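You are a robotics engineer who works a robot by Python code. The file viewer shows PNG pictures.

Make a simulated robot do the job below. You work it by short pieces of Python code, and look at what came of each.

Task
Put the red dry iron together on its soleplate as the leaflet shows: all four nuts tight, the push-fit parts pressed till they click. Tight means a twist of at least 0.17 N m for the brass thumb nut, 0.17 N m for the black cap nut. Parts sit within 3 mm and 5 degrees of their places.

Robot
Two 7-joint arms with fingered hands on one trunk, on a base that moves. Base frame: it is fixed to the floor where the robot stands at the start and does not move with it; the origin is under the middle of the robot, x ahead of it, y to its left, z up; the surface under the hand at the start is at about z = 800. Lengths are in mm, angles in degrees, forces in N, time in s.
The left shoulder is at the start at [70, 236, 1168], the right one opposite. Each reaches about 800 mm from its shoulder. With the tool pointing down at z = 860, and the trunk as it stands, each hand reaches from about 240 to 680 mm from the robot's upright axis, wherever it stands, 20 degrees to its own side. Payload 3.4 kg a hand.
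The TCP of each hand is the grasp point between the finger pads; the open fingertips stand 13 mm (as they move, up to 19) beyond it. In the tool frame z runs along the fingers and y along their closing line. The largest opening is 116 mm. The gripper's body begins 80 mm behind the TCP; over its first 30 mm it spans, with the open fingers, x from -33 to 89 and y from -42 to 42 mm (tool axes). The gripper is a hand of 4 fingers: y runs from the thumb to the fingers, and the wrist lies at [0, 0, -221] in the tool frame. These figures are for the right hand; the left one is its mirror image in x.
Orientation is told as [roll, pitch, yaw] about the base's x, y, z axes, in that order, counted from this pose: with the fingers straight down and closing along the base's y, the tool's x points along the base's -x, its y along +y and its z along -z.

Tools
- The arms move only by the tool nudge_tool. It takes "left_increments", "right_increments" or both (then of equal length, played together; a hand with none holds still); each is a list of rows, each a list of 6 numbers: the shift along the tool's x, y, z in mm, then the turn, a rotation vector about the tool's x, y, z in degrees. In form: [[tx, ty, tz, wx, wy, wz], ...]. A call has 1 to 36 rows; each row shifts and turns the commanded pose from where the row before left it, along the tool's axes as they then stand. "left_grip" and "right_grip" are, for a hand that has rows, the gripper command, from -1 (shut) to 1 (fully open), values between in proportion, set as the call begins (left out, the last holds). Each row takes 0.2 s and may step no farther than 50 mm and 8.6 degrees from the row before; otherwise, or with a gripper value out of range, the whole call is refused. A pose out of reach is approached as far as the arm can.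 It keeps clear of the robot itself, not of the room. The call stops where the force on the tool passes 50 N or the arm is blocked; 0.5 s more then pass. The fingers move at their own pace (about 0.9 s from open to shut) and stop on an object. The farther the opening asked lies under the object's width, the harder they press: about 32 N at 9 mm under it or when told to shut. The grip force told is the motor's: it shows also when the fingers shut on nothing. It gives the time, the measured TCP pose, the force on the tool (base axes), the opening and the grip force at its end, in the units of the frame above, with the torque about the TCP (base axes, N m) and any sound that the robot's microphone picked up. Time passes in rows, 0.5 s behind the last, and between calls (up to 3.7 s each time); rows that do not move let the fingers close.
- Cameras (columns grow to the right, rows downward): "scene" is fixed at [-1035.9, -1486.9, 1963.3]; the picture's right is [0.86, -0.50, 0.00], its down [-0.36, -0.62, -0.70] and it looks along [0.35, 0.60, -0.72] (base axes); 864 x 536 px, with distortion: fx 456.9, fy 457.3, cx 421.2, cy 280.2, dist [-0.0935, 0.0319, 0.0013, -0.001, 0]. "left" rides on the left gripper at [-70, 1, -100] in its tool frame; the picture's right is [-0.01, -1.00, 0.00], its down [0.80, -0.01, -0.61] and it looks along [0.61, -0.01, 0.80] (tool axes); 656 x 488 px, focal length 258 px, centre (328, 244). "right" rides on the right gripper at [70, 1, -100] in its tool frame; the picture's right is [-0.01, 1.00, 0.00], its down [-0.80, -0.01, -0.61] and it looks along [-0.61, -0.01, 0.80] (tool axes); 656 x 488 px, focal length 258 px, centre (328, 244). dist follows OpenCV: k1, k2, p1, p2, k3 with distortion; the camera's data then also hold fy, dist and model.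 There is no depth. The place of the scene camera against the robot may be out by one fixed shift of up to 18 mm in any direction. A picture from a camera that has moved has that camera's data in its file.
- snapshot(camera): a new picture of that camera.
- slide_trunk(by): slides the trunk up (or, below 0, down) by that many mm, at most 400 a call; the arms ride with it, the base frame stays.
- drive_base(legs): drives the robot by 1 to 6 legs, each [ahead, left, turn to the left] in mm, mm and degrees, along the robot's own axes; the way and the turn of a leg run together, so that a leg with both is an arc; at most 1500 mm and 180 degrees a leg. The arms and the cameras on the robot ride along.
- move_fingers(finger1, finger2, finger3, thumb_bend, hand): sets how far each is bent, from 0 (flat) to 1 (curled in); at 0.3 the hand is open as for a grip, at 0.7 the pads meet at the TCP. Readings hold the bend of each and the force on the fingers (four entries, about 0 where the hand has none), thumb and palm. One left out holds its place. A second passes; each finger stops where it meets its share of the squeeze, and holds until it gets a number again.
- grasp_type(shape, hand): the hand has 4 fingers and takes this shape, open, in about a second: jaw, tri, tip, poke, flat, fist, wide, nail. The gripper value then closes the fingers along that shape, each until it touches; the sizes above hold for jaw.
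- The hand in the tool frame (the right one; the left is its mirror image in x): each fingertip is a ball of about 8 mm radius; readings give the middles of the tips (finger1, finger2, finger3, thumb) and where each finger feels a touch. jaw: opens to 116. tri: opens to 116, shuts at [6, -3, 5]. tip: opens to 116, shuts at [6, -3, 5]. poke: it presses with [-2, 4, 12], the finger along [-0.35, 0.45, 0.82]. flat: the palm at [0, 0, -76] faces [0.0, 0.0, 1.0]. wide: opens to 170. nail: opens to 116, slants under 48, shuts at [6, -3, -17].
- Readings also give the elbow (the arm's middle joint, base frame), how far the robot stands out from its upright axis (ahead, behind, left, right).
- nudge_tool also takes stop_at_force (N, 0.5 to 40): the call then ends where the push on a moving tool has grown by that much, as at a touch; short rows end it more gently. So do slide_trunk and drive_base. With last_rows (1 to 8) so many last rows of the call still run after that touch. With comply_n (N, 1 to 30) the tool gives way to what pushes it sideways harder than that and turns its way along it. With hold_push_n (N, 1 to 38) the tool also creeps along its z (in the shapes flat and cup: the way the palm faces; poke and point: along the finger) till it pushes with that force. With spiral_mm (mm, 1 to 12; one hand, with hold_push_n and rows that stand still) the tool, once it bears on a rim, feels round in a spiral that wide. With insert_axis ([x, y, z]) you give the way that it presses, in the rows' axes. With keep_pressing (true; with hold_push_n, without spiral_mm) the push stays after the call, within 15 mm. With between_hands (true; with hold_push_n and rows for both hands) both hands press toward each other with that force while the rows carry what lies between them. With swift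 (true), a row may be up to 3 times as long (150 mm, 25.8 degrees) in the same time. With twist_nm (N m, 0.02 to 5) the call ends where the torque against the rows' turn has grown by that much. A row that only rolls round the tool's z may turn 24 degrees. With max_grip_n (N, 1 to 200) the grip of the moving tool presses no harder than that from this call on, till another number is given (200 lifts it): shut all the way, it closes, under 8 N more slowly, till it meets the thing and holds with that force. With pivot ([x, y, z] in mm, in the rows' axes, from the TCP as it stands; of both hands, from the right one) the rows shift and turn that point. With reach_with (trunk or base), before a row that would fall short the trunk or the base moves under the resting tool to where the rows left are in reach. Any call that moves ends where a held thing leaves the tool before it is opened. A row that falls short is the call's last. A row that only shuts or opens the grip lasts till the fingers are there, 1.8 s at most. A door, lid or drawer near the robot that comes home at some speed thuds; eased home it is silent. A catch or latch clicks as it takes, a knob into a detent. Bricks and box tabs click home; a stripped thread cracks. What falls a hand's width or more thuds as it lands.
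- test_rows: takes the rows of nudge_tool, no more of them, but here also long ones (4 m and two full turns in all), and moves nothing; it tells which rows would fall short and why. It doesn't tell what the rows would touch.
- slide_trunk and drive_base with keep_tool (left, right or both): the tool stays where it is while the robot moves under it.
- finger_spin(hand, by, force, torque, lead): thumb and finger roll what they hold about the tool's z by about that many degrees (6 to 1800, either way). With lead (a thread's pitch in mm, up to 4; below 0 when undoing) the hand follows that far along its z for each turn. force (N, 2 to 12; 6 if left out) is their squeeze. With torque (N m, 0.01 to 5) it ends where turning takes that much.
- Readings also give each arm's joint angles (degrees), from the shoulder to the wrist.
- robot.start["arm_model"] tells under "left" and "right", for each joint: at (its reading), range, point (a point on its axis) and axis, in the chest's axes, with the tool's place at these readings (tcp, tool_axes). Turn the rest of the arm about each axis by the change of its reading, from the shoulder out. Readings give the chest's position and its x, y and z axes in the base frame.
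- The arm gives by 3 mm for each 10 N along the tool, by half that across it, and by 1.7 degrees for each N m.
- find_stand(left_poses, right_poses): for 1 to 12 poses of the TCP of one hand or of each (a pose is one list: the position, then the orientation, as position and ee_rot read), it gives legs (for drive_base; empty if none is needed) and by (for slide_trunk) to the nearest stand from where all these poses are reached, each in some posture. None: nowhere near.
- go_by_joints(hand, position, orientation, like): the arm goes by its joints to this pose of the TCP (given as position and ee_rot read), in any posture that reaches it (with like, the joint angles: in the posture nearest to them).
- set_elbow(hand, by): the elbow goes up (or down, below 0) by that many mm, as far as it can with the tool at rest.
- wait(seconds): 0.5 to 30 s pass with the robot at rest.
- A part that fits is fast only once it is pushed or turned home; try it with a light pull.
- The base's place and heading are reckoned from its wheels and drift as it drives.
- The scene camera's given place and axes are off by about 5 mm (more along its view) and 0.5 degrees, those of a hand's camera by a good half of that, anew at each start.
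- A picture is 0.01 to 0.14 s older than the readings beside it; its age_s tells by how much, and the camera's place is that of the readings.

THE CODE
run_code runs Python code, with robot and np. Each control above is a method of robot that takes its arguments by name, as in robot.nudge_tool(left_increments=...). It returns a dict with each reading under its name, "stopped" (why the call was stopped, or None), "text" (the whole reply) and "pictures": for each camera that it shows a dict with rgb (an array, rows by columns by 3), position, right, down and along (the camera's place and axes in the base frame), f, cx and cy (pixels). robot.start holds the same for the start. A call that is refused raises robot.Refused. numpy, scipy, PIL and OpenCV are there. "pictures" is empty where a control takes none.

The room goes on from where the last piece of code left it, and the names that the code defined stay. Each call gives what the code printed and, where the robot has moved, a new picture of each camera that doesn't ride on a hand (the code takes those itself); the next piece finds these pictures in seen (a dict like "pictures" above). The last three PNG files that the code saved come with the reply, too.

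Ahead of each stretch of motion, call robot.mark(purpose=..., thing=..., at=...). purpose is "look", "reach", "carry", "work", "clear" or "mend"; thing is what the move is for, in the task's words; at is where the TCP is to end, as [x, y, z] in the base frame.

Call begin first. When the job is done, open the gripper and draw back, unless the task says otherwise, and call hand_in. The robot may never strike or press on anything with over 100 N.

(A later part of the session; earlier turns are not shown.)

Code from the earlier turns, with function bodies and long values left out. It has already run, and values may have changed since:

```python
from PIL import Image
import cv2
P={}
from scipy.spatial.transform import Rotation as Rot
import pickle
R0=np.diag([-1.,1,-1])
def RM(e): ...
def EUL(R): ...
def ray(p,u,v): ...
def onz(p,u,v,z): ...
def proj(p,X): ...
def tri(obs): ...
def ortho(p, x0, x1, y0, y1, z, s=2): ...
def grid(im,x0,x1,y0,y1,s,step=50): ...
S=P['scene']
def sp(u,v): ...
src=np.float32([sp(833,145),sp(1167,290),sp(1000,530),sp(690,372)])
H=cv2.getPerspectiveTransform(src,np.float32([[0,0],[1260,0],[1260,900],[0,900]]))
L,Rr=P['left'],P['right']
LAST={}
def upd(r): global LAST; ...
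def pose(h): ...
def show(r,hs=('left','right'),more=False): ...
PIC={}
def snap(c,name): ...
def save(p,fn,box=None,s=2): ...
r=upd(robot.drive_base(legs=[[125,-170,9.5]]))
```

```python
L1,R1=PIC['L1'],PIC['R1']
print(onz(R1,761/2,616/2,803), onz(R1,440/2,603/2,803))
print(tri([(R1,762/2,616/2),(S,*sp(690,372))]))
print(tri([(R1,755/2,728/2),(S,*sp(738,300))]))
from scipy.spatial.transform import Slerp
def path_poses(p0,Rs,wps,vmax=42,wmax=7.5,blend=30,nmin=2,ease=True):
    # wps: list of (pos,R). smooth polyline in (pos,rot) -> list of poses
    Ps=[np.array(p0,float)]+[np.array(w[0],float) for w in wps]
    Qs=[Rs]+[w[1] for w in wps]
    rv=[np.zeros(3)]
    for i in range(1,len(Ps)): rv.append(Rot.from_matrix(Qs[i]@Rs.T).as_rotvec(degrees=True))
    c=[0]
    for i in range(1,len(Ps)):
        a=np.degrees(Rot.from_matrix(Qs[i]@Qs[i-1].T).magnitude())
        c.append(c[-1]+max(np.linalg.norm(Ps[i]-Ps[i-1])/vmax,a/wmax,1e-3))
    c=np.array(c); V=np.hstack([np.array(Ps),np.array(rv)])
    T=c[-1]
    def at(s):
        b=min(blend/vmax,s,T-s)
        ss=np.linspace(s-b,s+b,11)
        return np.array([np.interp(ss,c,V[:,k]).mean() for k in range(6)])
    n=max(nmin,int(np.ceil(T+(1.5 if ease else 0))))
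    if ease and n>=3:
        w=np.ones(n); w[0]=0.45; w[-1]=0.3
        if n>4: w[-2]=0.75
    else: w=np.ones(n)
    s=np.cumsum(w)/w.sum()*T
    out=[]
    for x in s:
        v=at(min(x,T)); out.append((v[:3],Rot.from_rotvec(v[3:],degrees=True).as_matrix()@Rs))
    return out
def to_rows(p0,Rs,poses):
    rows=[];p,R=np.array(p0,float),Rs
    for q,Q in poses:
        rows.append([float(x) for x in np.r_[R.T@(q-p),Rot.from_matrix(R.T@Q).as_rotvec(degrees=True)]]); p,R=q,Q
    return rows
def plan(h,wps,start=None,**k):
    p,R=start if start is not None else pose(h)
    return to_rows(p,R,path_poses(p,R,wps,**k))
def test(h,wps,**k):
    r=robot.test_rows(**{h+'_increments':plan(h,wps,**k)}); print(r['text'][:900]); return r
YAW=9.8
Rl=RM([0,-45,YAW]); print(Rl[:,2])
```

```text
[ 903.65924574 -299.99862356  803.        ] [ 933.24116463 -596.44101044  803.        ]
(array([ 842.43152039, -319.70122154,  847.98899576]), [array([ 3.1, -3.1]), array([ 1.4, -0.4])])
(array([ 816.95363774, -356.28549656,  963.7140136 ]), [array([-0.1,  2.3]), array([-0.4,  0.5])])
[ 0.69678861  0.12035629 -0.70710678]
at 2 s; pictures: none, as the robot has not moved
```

```python
# camera mounts in the tool frame, from the given data
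MNT={}
for h,n in (('left','L1'),('right','R1')):
    p=PIC[n]; t,R=p['tcp']
    MNT[h]=dict(position=R.T@(p['position']-t),right=R.T@p['right'],down=R.T@p['down'],along=R.T@p['along'])
    print(h,MNT[h])
def vcam(h,t,R):
    m=MNT[h]; return dict(position=t+R@m['position'],right=R@m['right'],down=R@m['down'],along=R@m['along'],f=258.5,cx=328,cy=244)
mask=np.zeros((976,1312),np.uint8)
cv2.fillPoly(mask,[np.array([(90,976),(150,860),(215,790),(195,500),(310,355),(390,350),(405,480),(445,490),(445,690),(490,770),(840,770),(875,690),(875,490),(925,480),(915,360),(990,340),(1145,490),(1130,790),(1250,976)])],1)
FM=mask[::2,::2]
bl=np.array([904,-300,803.]); ex=np.array([0.1,-0.995,0]); ey=np.array([162,16,257.]);ey/=np.linalg.norm(ey)
U,V=np.meshgrid(np.linspace(10,415,21),np.linspace(5,275,14))
G=bl+U[...,None]*ex+V[...,None]*ey
res=[]
for cx in range(740,861,15):
  for cz in range(980,1161,15):
    for pit in range(20,75,4):
        R=RM([0,-pit,5.7]); c=np.array([cx,-511+(cx-925)*0.1,cz]); t=c-R@MNT['right']['position']
        cam=vcam('right',t,R); uv=proj(cam,G)
        ok=(uv[...,0]>2)&(uv[...,0]<653)&(uv[...,1]>2)&(uv[...,1]<485)
        ok&=FM[np.clip(uv[...,1],0,487).astype(int),np.clip(uv[...,0],0,655).astype(int)]==0
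        sx=np.linalg.norm(np.diff(uv,axis=1),axis=-1)/20.25; sy=np.linalg.norm(np.diff(uv,axis=0),axis=-1)/20.8
        wr=t-221*R[:,2]
        if ok.mean()>0.985: res.append((min(sx[5:].min(),sy[5:].min()),sx[5:].mean(),sy[5:].mean(),ok.mean(),pit,t.round(),np.linalg.norm(wr-[250,-379,1169])))
res.sort(key=lambda a:-a[0])
for a in res[:8]: print(a)
```

```text
left {'position': array([-71.37141818,   1.79677404, -99.22173285]), 'right': array([-0.01052526, -0.99999685, -0.0030637 ]), 'down': array([ 0.79499093, -0.00655492, -0.60652577]), 'along': array([ 0.6065191 , -0.00867951,  0.79504585])}
right {'position': array([  71.37575351,    0.52163514, -100.2748209 ]), 'right': array([-9.67577245e-03,  1.00002777e+00,  5.28488384e-04]), 'down': array([-0.79432764, -0.0074162 , -0.60740116]), 'along': array([-0.60747393, -0.00626292,  0.79433125])}
at 2 s; pictures: none, as the robot has not moved
```

```python
res=[]
for cx in range(680,861,15):
  for cz in range(980,1201,15):
    for pit in range(20,85,3):
        R=RM([0,-pit,5.7]); c=np.array([cx,-511+(cx-925)*0.1,cz]); t=c-R@MNT['right']['position']
        cam=vcam('right',t,R); uv=proj(cam,G)
        ok=(uv[...,0]>2)&(uv[...,0]<653)&(uv[...,1]>2)&(uv[...,1]<485)
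        ok&=FM[np.clip(uv[...,1],0,487).astype(int),np.clip(uv[...,0],0,655).astype(int)]==0
        sx=np.linalg.norm(np.diff(uv,axis=1),axis=-1)/20.25; sy=np.linalg.norm(np.diff(uv,axis=0),axis=-1)/20.8
        wr=t-221*R[:,2]
        if ok[5:].all(): res.append((round(min(sx[5:].min(),sy[5:].min()),2),sx[5:].mean().round(2),sy[5:].mean().round(2),ok.mean().round(2),pit,t.round(),np.linalg.norm(wr-[250,-379,1169]).round()))
res.sort(key=lambda a:-a[0])
for a in res[:8]: print(a)
res.sort(key=lambda a:-a[3]-a[0]*0.3)
for a in res[:8]: print(a)
```

```text
(np.float64(0.78), np.float64(0.87), np.float64(1.0), np.float64(0.64), 41, array([ 889., -515., 1161.]), np.float64(541.0))
(np.float64(0.76), np.float64(0.86), np.float64(0.99), np.float64(0.64), 44, array([ 875., -517., 1152.]), np.float64(517.0))
(np.float64(0.74), np.float64(0.86), np.float64(1.01), np.float64(0.64), 53, array([ 847., -519., 1127.]), np.float64(459.0))
(np.float64(0.73), np.float64(0.81), np.float64(0.94), np.float64(0.64), 44, array([ 860., -518., 1167.]), np.float64(508.0))
(np.float64(0.72), np.float64(0.84), np.float64(0.99), np.float64(0.64), 56, array([ 832., -521., 1118.]), np.float64(437.0))
(np.float64(0.71), np.float64(0.82), np.float64(0.97), np.float64(0.64), 53, array([ 832., -521., 1142.]), np.float64(450.0))
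(np.float64(0.71), np.float64(0.81), np.float64(0.94), np.float64(0.64), 47, array([ 846., -519., 1159.]), np.float64(484.0))
(np.float64(0.7), np.float64(0.85), np.float64(0.99), np.float64(0.64), 62, array([ 816., -522., 1101.]), np.float64(408.0))
(np.float64(0.61), np.float64(0.66), np.float64(0.69), np.float64(1.0), 38, array([ 797., -524., 1155.]), np.float64(470.0))
(np.float64(0.62), np.float64(0.67), np.float64(0.72), np.float64(0.91), 41, array([ 799., -524., 1161.]), np.float64(463.0))
(np.float64(0.63), np.float64(0.69), np.float64(0.75), np.float64(0.86), 44, array([ 800., -524., 1152.]), np.float64(452.0))
(np.float64(0.63), np.float64(0.71), np.float64(0.79), np.float64(0.79), 47, array([ 801., -524., 1159.]), np.float64(445.0))
(np.float64(0.62), np.float64(0.68), np.float64(0.76), np.float64(0.79), 44, array([ 800., -524., 1167.]), np.float64(457.0))
(np.float64(0.67), np.float64(0.76), np.float64(0.87), np.float64(0.71), 50, array([ 817., -522., 1150.]), np.float64(447.0))
(np.float64(0.7), np.float64(0.78), np.float64(0.89), np.float64(0.7), 44, array([ 845., -520., 1167.]), np.float64(495.0))
(np.float64(0.66), np.float64(0.73), np.float64(0.84), np.float64(0.71), 47, array([ 816., -522., 1174.]), np.float64(463.0))
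at 2 s; pictures: none, as the robot has not moved
```

```python
def nudge(h,rows,grip=None,**k):
    a={h+'_increments':rows}
    if grip is not None: a[h+'_grip']=grip
    a.update(k)
    return upd(robot.nudge_tool(**a))
def go(h,wps,grip=None,pk={},**k):
    return nudge(h,plan(h,wps,**pk),grip,**k)
def rect(p,u0=-5,u1=430,v0=-5,v1=310,s=3):
    U,V=np.meshgrid(np.arange(u0,u1,1/s),np.arange(v1,v0,-1/s))
    uv=proj(p,bl+U[...,None]*ex+V[...,None]*ey).astype(np.float32)
    return cv2.remap(p['rgb'],uv[...,0],uv[...,1],cv2.INTER_LANCZOS4)
w1=(np.array([805,-524,1110]),RM([0,-34,5.7]))
test('right',[w1,(np.array([885,-515,1140]),RM([0,-45,5.7]))])
robot.mark(purpose='look',thing='leaflet',at=[885,-515,1140])
r=go('right',[w1]); show(r,['right'],True)
p=snap('right','leaf1'); save(p,'r.png'); save(rect(p),'a.png',s=1)
```

```text
every row is in reach
right fingertips at the last pose, as now bent (base frame): [[867.0, -450.0, 1124.0], [893.0, -448.0, 1151.0], [907.0, -579.0, 1151.0], [880.0, -582.0, 1124.0]]
t 5.2 stopped: None
  right pos [805.3, -525.5, 1109.3] rot [-0.2, -33.9, 5.9] F [0.4, 0.2, 0.2] T [-0.02, 0.01, -0.02] w 116.0 gf 0.1
    tips [[20.0, 65.8, 5.9], [-18.7, 65.4, 5.0], [-18.9, -65.9, 5.2], [19.1, -66.5, 4.8]] ff [0.0, 0.1, 0.0, 0.1, 0.0, 0.0] q [-28.9, 117.3, 30.0, 83.0, 106.2, -57.7, -77.0]
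  | right joints allow a turn about the tool's z of: [270.0, -90.0]
at 5 s; pictures: scene, r.png, a.png
```

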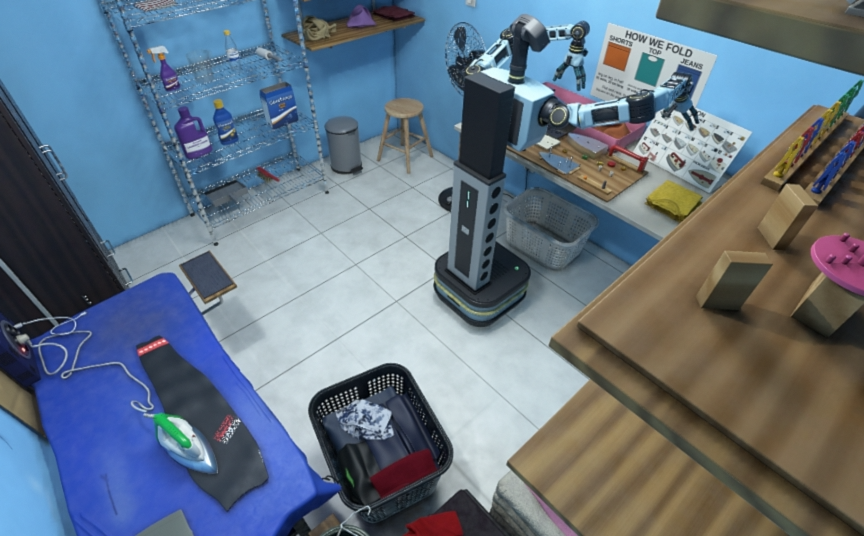

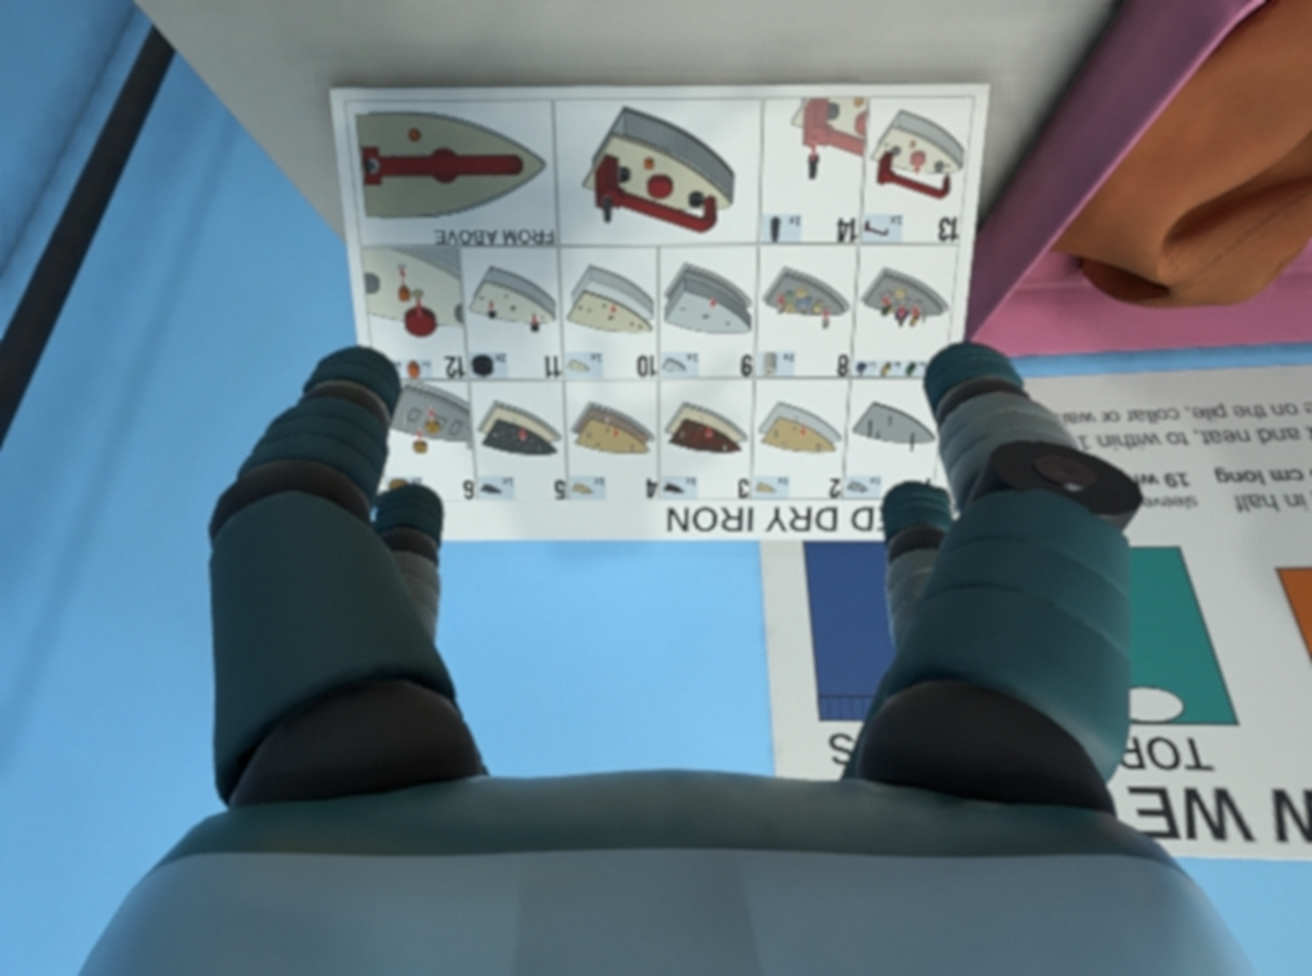

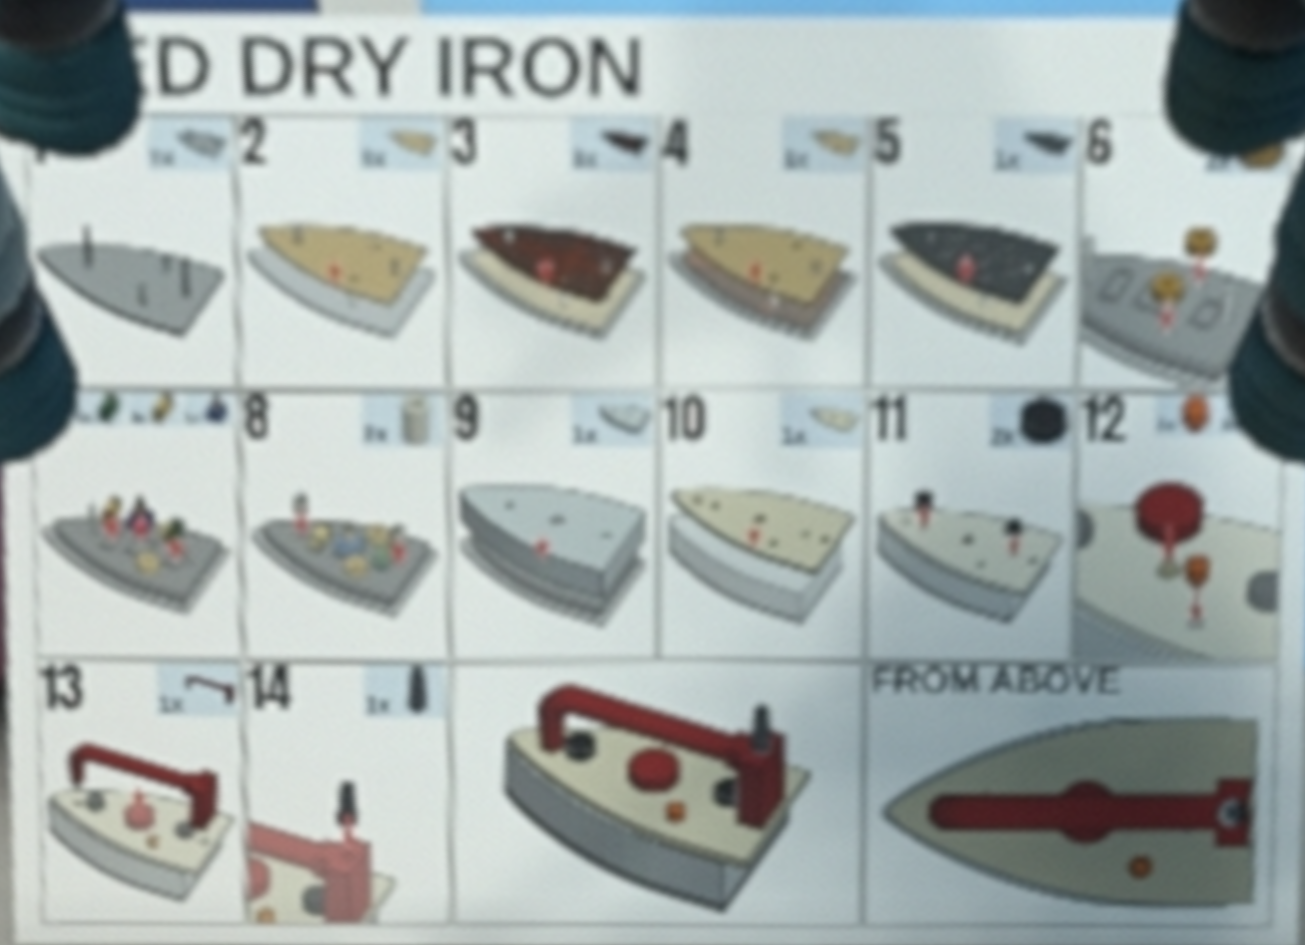

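```python
def deconv(im,sig=1.0,it=25):
    f=im.astype(np.float32)+1; u=f.copy()
    for i in range(it):
        c=cv2.GaussianBlur(u,(0,0),sig); u*=cv2.GaussianBlur(f/c,(0,0),sig)
    return np.clip(u-1,0,255).astype(np.uint8)
def sharp(p,sig=1.0,it=20):
    q=dict(p); q['rgb']=deconv(p['rgb'],sig,it); return q
q=sharp(PIC['leaf1'],0.95,30)
save(rect(q,0,150,90,185,9),'a.png',s=1)
save(rect(q,280,430,90,275,6),'b.png',s=1)
def crop(p,X,half=30,s=8):
    u,v=proj(p,X); u=int(round(u));v=int(round(v))
    im=cv2.getRectSubPix(p['rgb'],(2*half+1,2*half+1),(u,v))
    return cv2.resize(im,None,fx=s,fy=s,interpolation=cv2.INTER_LANCZOS4)
save(L1,'c.png',(180,0,640,220),3)
```

```text
at 5 s; pictures: a.png, b.png, c.png
```

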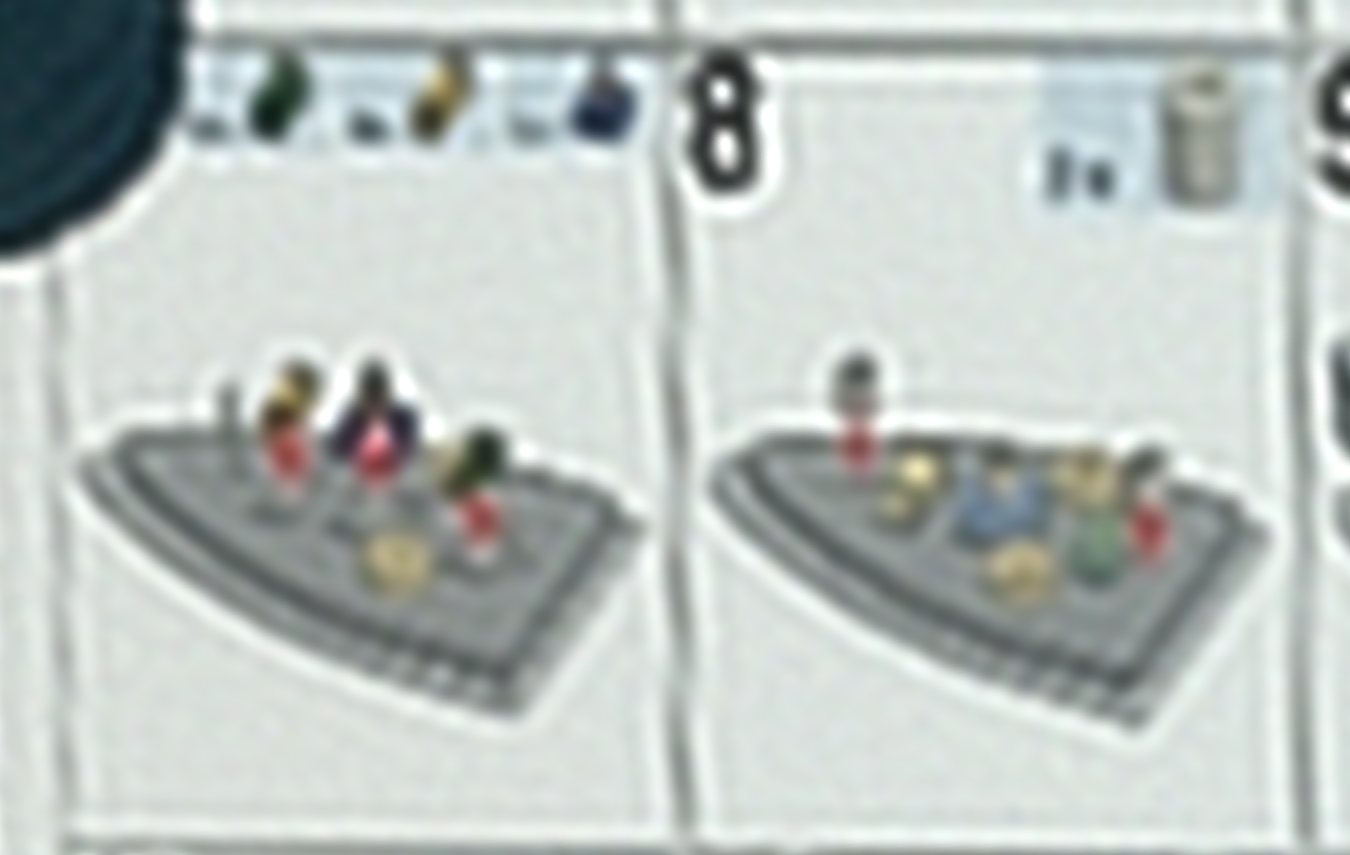

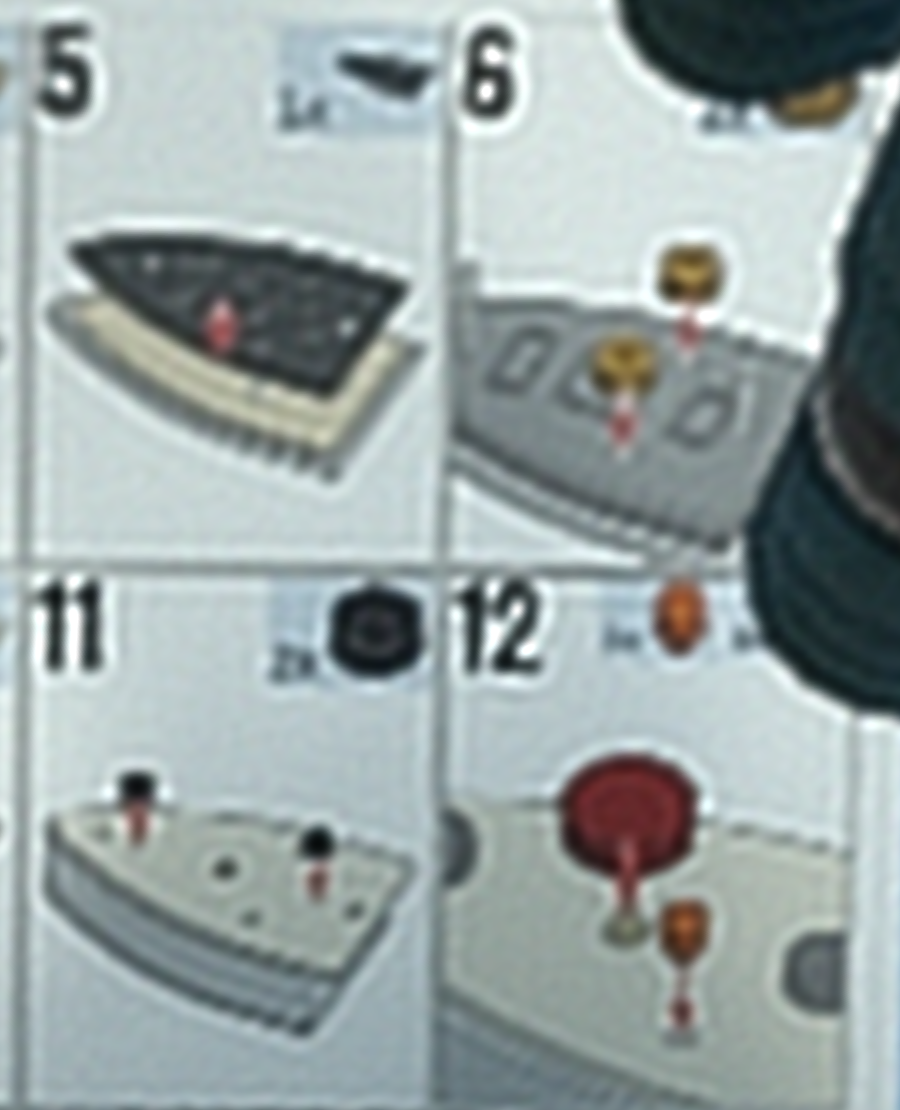

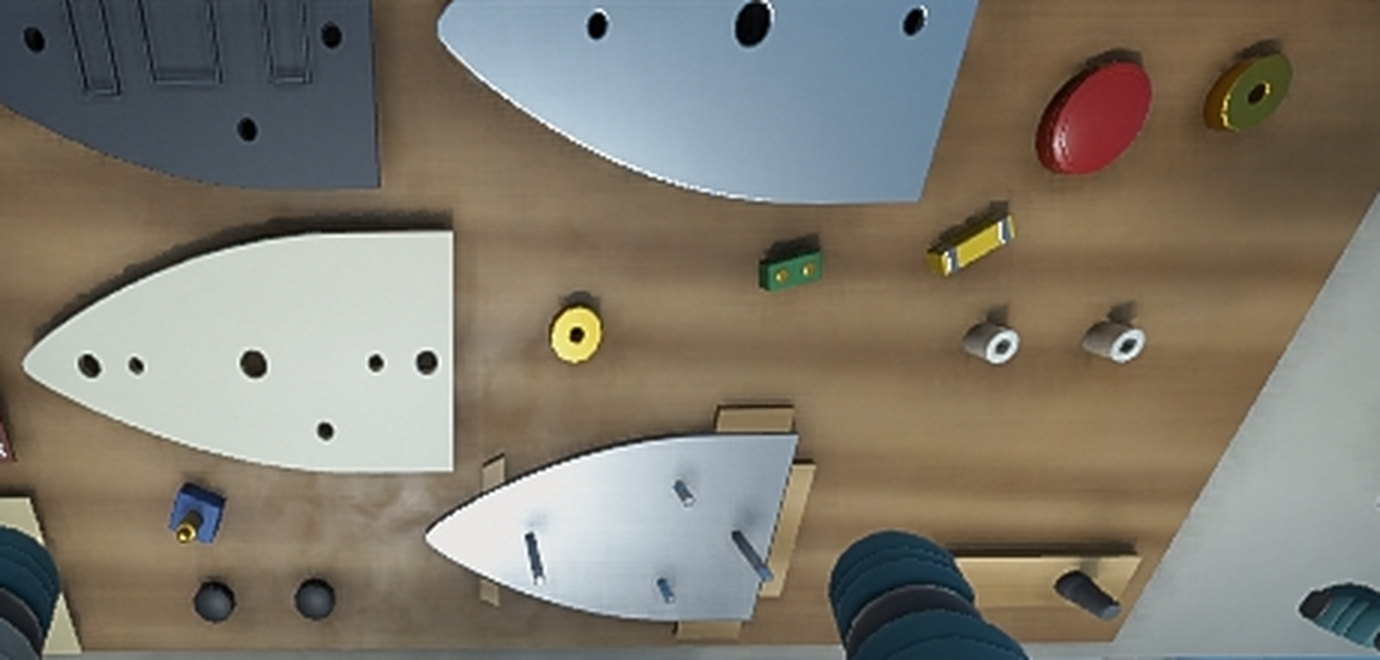

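```python
TA=9.8
RT=Rot.from_euler('z',TA,degrees=True).as_matrix()
def T(X): return np.asarray(X,float)@RT      # base -> table axes
def B(X): return np.asarray(X,float)@RT.T    # table axes -> base
L0,R0p=P['left'],P['right']
def h2(p,u,v): return (p,u/2-0.25,v/2-0.25)
pts={
'sole tip':[h2(L0,791,178),h2(L1,644,358),h2(R0p,1112,349)],
'sole rr near':[h2(L0,1070,211),h2(L1,862,413),h2(R0p,770,323)],
'sole rr far':[h2(L0,1121,7),h2(L1,892,289),h2(R0p,779,476),h2(R1,1002,213)],
'mica rr far':[h2(L0,484,200),h2(L1,380,332)],
'mica rr near':[h2(L0,526,334),h2(L1,413,435)],
'mica tip':[h2(L0,293,313),h2(L1,195,388)],
'mica h1':[h2(L0,346,303),h2(L1,248,388)],
'el tip':[h2(L0,190,133),h2(L1,111,243)],
'el rr near':[h2(L0,468,168),h2(L1,371,307)],
'el h1':[h2(L0,251,125),h2(L1,170,244)],
'top tip':[h2(L0,472,71),h2(L1,375,243)],
'top rr near':[h2(L0,817,104),h2(L1,662,314)],
'top rr far':[h2(L1,662,154),h2(R1,1262,381)],
'top mid':[h2(L0,651,29),h2(L1,529,242),h2(R0p,1207,466)],
'brass1':[h2(L1,744,223),h2(R1,1198,307)],
'brass2':[h2(L1,1198,62),h2(R1,702,450),h2(R0p,619,626)],
'sp1':[h2(L1,1025,230),h2(R1,836,311),h2(R0p,678,550)],
'sp2':[h2(L1,1110,230),h2(R1,726,314),h2(R0p,601,561)],
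'cover tip':[h2(L1,652,20),h2(R1,1235,485)],
'board corner':[h2(L1,1103,427),h2(R0p,386,350)],
'rear stud top':[h2(L0,1117,130),h2(L1,871,385),h2(R1,1206,63),h2(R0p,831,446)],
'rear stud foot':[h2(L0,1060,125),h2(L1,852,358),h2(R1,1100,71),h2(R0p,811,402)],
'far stud top':[h2(L0,1028,84),h2(L1,819,333),h2(R1,1187,148),h2(R0p,878,445)],
'thermo top':[h2(L0,606,196),h2(L1,484,356)],
}
for k,o in pts.items():
    X,e=tri(o); print(k,T(X).round(1),[list(x) for x in np.array(e).tolist()])
def orthoT(p,a0,a1,b0,b1,z,s=2):
    As=np.arange(a1,a0,-1/s); Bs=np.arange(b1,b0,-1/s)
    Y,X=np.meshgrid(Bs,As)
    uv=proj(p,B(np.stack([X,Y,np.full_like(X,z)],-1))).astype(np.float32)
    return cv2.remap(p['rgb'],uv[...,0],uv[...,1],cv2.INTER_CUBIC)
def so(p,fn,a0,a1,b0,b1,z,s=2,step=50):
    Image.fromarray(grid(orthoT(p,a0,a1,b0,b1,z,s),a0,a1,b0,b1,s,step)).save(fn)
so(L1,'a.png',330,730,-620,300,815,1.6)
save(L0,'b.png',(80,0,420,200),4)
```

```text
sole tip [ 438.  -171.1  819.1] [[-0.8, 1.0], [-0.1, 0.3], [-1.5, 1.3]]
sole rr near [ 385.2 -372.6  818. ] [[-0.7, -0.2], [-0.4, 0.7], [-1.0, 1.0]]
sole rr far [ 497.4 -368.8  818.4] [[-0.1, -0.7], [0.1, 0.6], [1.1, 0.4], [-1.5, -0.5]]
mica rr far [462.1  43.5 828.2] [[-0.1, -0.1], [0.1, 0.1]]
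mica rr near [363.4  44.8 826.5] [[0.2, 0.1], [-0.2, -0.1]]
mica tip [410.5 221.7 828.3] [[0.7, 0.2], [-0.7, -0.2]]
mica h1 [410.6 176.4 827.3] [[0.8, 0.2], [-0.8, -0.2]]
el tip [529.5 212.8 837.3] [[1.0, 0.3], [-1.0, -0.3]]
el rr near [481.4  47.8 823.6] [[0.7, 0.4], [-0.7, -0.3]]
el h1 [527.7 176.2 830.4] [[0.5, 0.2], [-0.5, -0.2]]
top tip [530.5  23.8 833.3] [[-0.1, -0.0], [0.0, 0.1]]
top rr near [ 479.6 -186.3  829.5] [[-0.4, -0.3], [0.3, 0.3]]
top rr far [ 587.3 -183.7  832.1] [[-0.1, 0.2], [-0.1, 0.1]]
top mid [531.6 -87.5 830. ] [[-0.4, 0.5], [0.1, 0.2], [-0.6, 0.4]]
brass1 [ 545.1 -243.8  826.2] [[-0.2, 0.4], [-0.5, 0.5]]
brass2 [ 638.8 -517.7  822. ] [[-0.6, 0.4], [-1.3, -0.7], [1.0, 0.7]]
sp1 [ 543.8 -448.5  830.5] [[0.8, 0.4], [-1.5, 0.2], [1.7, -0.3]]
sp2 [ 544.6 -509.3  831. ] [[0.6, 0.4], [-1.6, -0.0], [1.6, -0.2]]
cover tip [ 651.  -176.3  852.4] [[-0.5, 1.3], [-0.8, 0.7]]
board corner [ 365.9 -613.5  803.6] [[-2.8, 0.0], [-2.5, 2.2]]
rear stud top [ 440.4 -348.4  874. ] [[-1.1, 0.4], [-0.0, 1.0], [-4.3, 0.4], [1.4, 1.5]]
rear stud foot [ 440.7 -348.6  821.1] [[-0.3, 0.4], [-0.6, 0.4], [-1.1, -0.3], [-0.0, 1.2]]
far stud top [ 468.7 -310.3  840.4] [[-0.9, 0.3], [-0.2, 1.0], [-2.9, -0.0], [0.8, 1.4]]
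thermo top [453.1 -44.9 852. ] [[0.3, 0.2], [-0.3, -0.2]]
at 5 s; pictures: a.png, b.png
```

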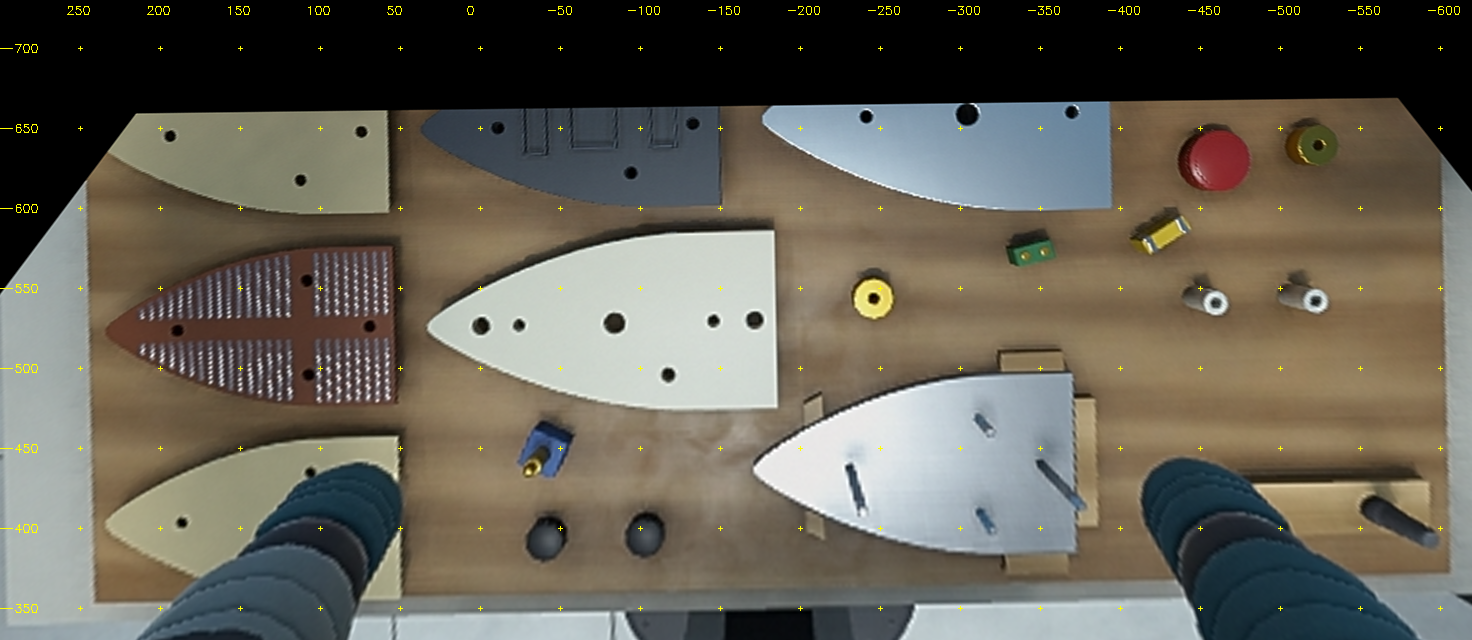

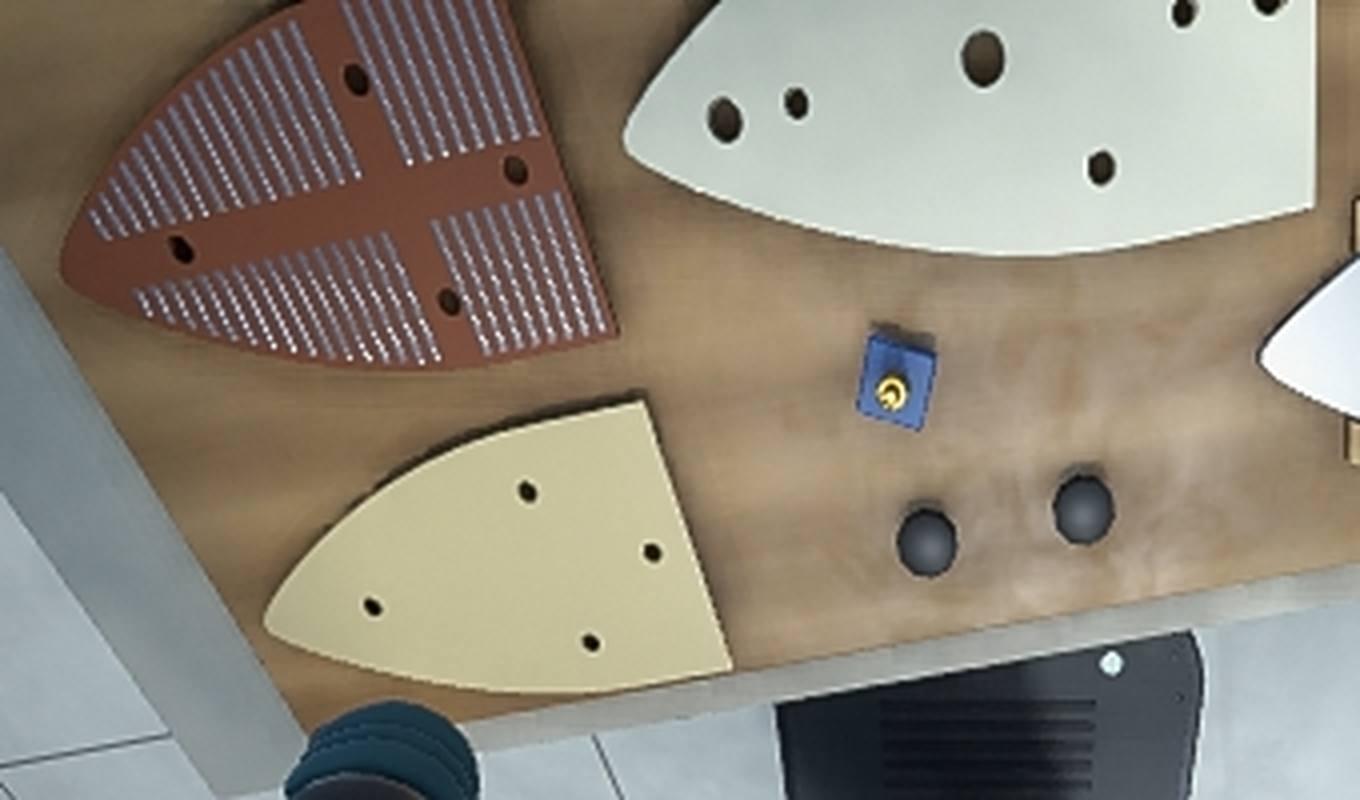

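```python
def RD(yaw,pitch=0,roll=0): return RT@RM([roll,pitch,yaw])   # orientation in table axes
def W(a,b,z,yaw,pitch=0,roll=0): return (B([a,b,z]),RD(yaw,pitch,roll))
def tp(h):
    p,R=pose(h); return T(p),EUL(RT.T@R)
def g_of(w): return float(np.clip(2*w/116-1,-1,1))
def go2(wl,wr,gl=None,gr=None,**k):
    a=plan('left',wl); b=plan('right',wr); n=max(len(a),len(b))
    a=plan('left',wl,nmin=n); b=plan('right',wr,nmin=n)
    kw=dict(left_increments=a,right_increments=b)
    if gl is not None: kw['left_grip']=gl
    if gr is not None: kw['right_grip']=gr
    kw.update(k); return upd(robot.nudge_tool(**kw))
print(tp('left'),tp('right'))
test('left',[W(480,-30,1020,-50),W(412,112,930,-90),W(412,112,832,-90),W(412,112,920,-90),W(441,-295,920,-90),W(441,-295,835,-90)])
test('left',[W(480,-30,1020,-50),W(650,112,930,-90),W(650,112,832,-90)])
test('right',[W(560,-560,990,40)])
```

```text
(array([ 549.99085777, -181.1571317 , 1141.9       ]), array([0.1, 0.1, 0.1])) (array([ 704.10388884, -654.90156033, 1109.3       ]), array([ -0.2, -33.9,  -3.9]))
every row is in reach
left fingertips at the last pose, as now bent (base frame): [[552.0, -222.0, 830.0], [546.0, -184.0, 830.0], [416.0, -207.0, 830.0], [422.0, -244.0, 830.0]]
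every row is in reach
left fingertips at the last pose, as now bent (base frame): [[689.0, 214.0, 827.0], [682.0, 252.0, 827.0], [552.0, 229.0, 827.0], [559.0, 192.0, 827.0]]
every row is in reach
right fingertips at the last pose, as now bent (base frame): [[583.0, -426.0, 986.0], [608.0, -397.0, 986.0], [708.0, -483.0, 986.0], [684.0, -512.0, 986.0]]
at 5 s; pictures: scene
```

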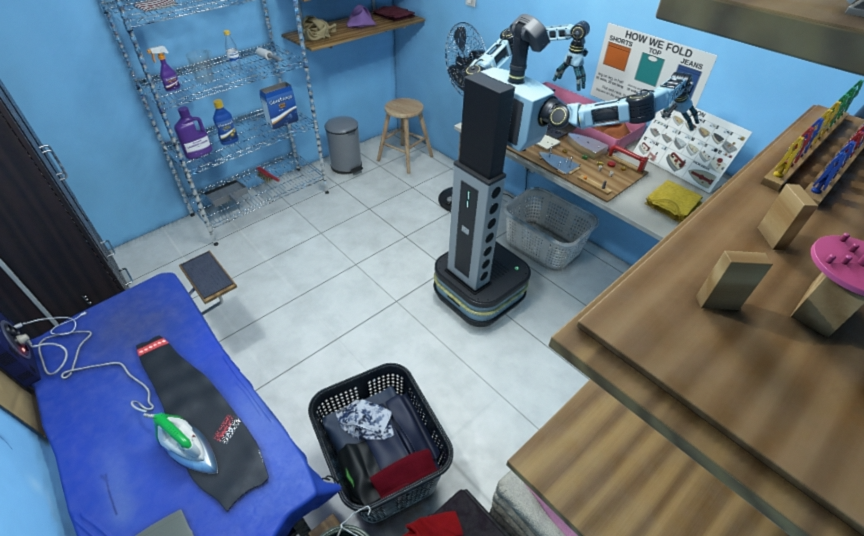

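```python
robot.mark(purpose='reach',thing='first mica sheet',at=B([412,112,828]).round().tolist())
r=go2([W(490,-65,1020,-50)],[W(560,-560,990,40)]); show(r,more=True)
save(snap('left','L2'),'a.png'); save(snap('right','R2'),'c.png')
r=go('left',[W(425,75,915,-90)]); show(r,['left'],more=True)
save(snap('left','L3'),'b.png')
for n in ('L1','L2','L3','R1','leaf1','R2'):
    p=PIC[n]; t,R=p['tcp']; print(n,(R.T@(p['position']-t)).round(2),(R.T@p['right']).round(4),(R.T@p['along']).round(4))
```

```text
t 8.1 stopped: None
  left pos [493.2, 19.8, 1021.1] rot [-0.1, -0.1, -40.4] F [0.1, -0.2, 0.7] T [0.02, 0.0, 0.0] w 116.0 gf 0.0
    tips [[-18.3, 66.1, 4.7], [19.1, 66.2, 4.8], [19.2, -66.0, 5.4], [-19.5, -65.7, 5.2]] ff [0.0, 0.1, 0.0, 0.0, 0.0, 0.1] q [99.2, 44.1, -85.6, 121.1, -78.8, 95.7, -62.4]
  right pos [644.9, -453.3, 991.6] rot [0.2, -0.4, 49.7] F [-0.7, -0.2, 0.8] T [0.0, 0.01, -0.01] w 116.0 gf 0.1
    tips [[20.0, 65.8, 5.9], [-18.7, 65.4, 5.0], [-18.9, -65.9, 5.2], [19.1, -66.5, 4.8]] ff [0.1, 0.0, 0.1, 0.0, 0.1, 0.0] q [-31.0, 115.8, 26.2, 104.1, 110.1, -77.6, -105.3]
  | left joints allow a turn about the tool's z of: [110.0, -240.0]
  | right joints allow a turn about the tool's z of: [290.0, -70.0]
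t 10.0 stopped: None
  left pos [406.1, 146.0, 914.2] rot [-0.1, 0.1, -80.1] F [-0.1, 0.5, 0.4] T [0.03, -0.02, -0.04] w 116.0 gf 0.1
    tips [[-18.3, 66.1, 4.7], [19.1, 66.2, 4.8], [19.2, -66.0, 5.4], [-19.5, -65.7, 5.2]] ff [0.0, 0.1, 0.1, 0.0, 0.1, 0.1] q [84.9, 82.1, -93.0, 142.0, -96.9, 85.6, -119.6]
  | left joints allow a turn about the tool's z of: [50.0, -290.0]
L1 [-71.37   1.8  -99.22] [-0.0105 -1.     -0.0031] [ 0.6065 -0.0087  0.795 ]
L2 [-70.     1.87 -99.68] [-9.7e-03 -1.0e+00  6.0e-04] [ 0.6078 -0.0054  0.7942]
L3 [ -68.8     0.68 -101.42] [-1.130e-02 -9.999e-01  5.000e-04] [ 0.6064 -0.0064  0.7952]
R1 [  71.38    0.52 -100.27] [-9.7e-03  1.0e+00  5.0e-04] [-0.6075 -0.0063  0.7943]
leaf1 [  72.27    1.08 -100.38] [-1.09e-02  1.00e+00  7.00e-04] [-0.6085 -0.0071  0.7934]
R2 [  71.08    0.58 -100.5 ] [-9.900e-03  9.999e-01 -9.000e-04] [-0.6071 -0.0052  0.7946]
at 10 s; pictures: scene, a.png, c.png, b.png
```

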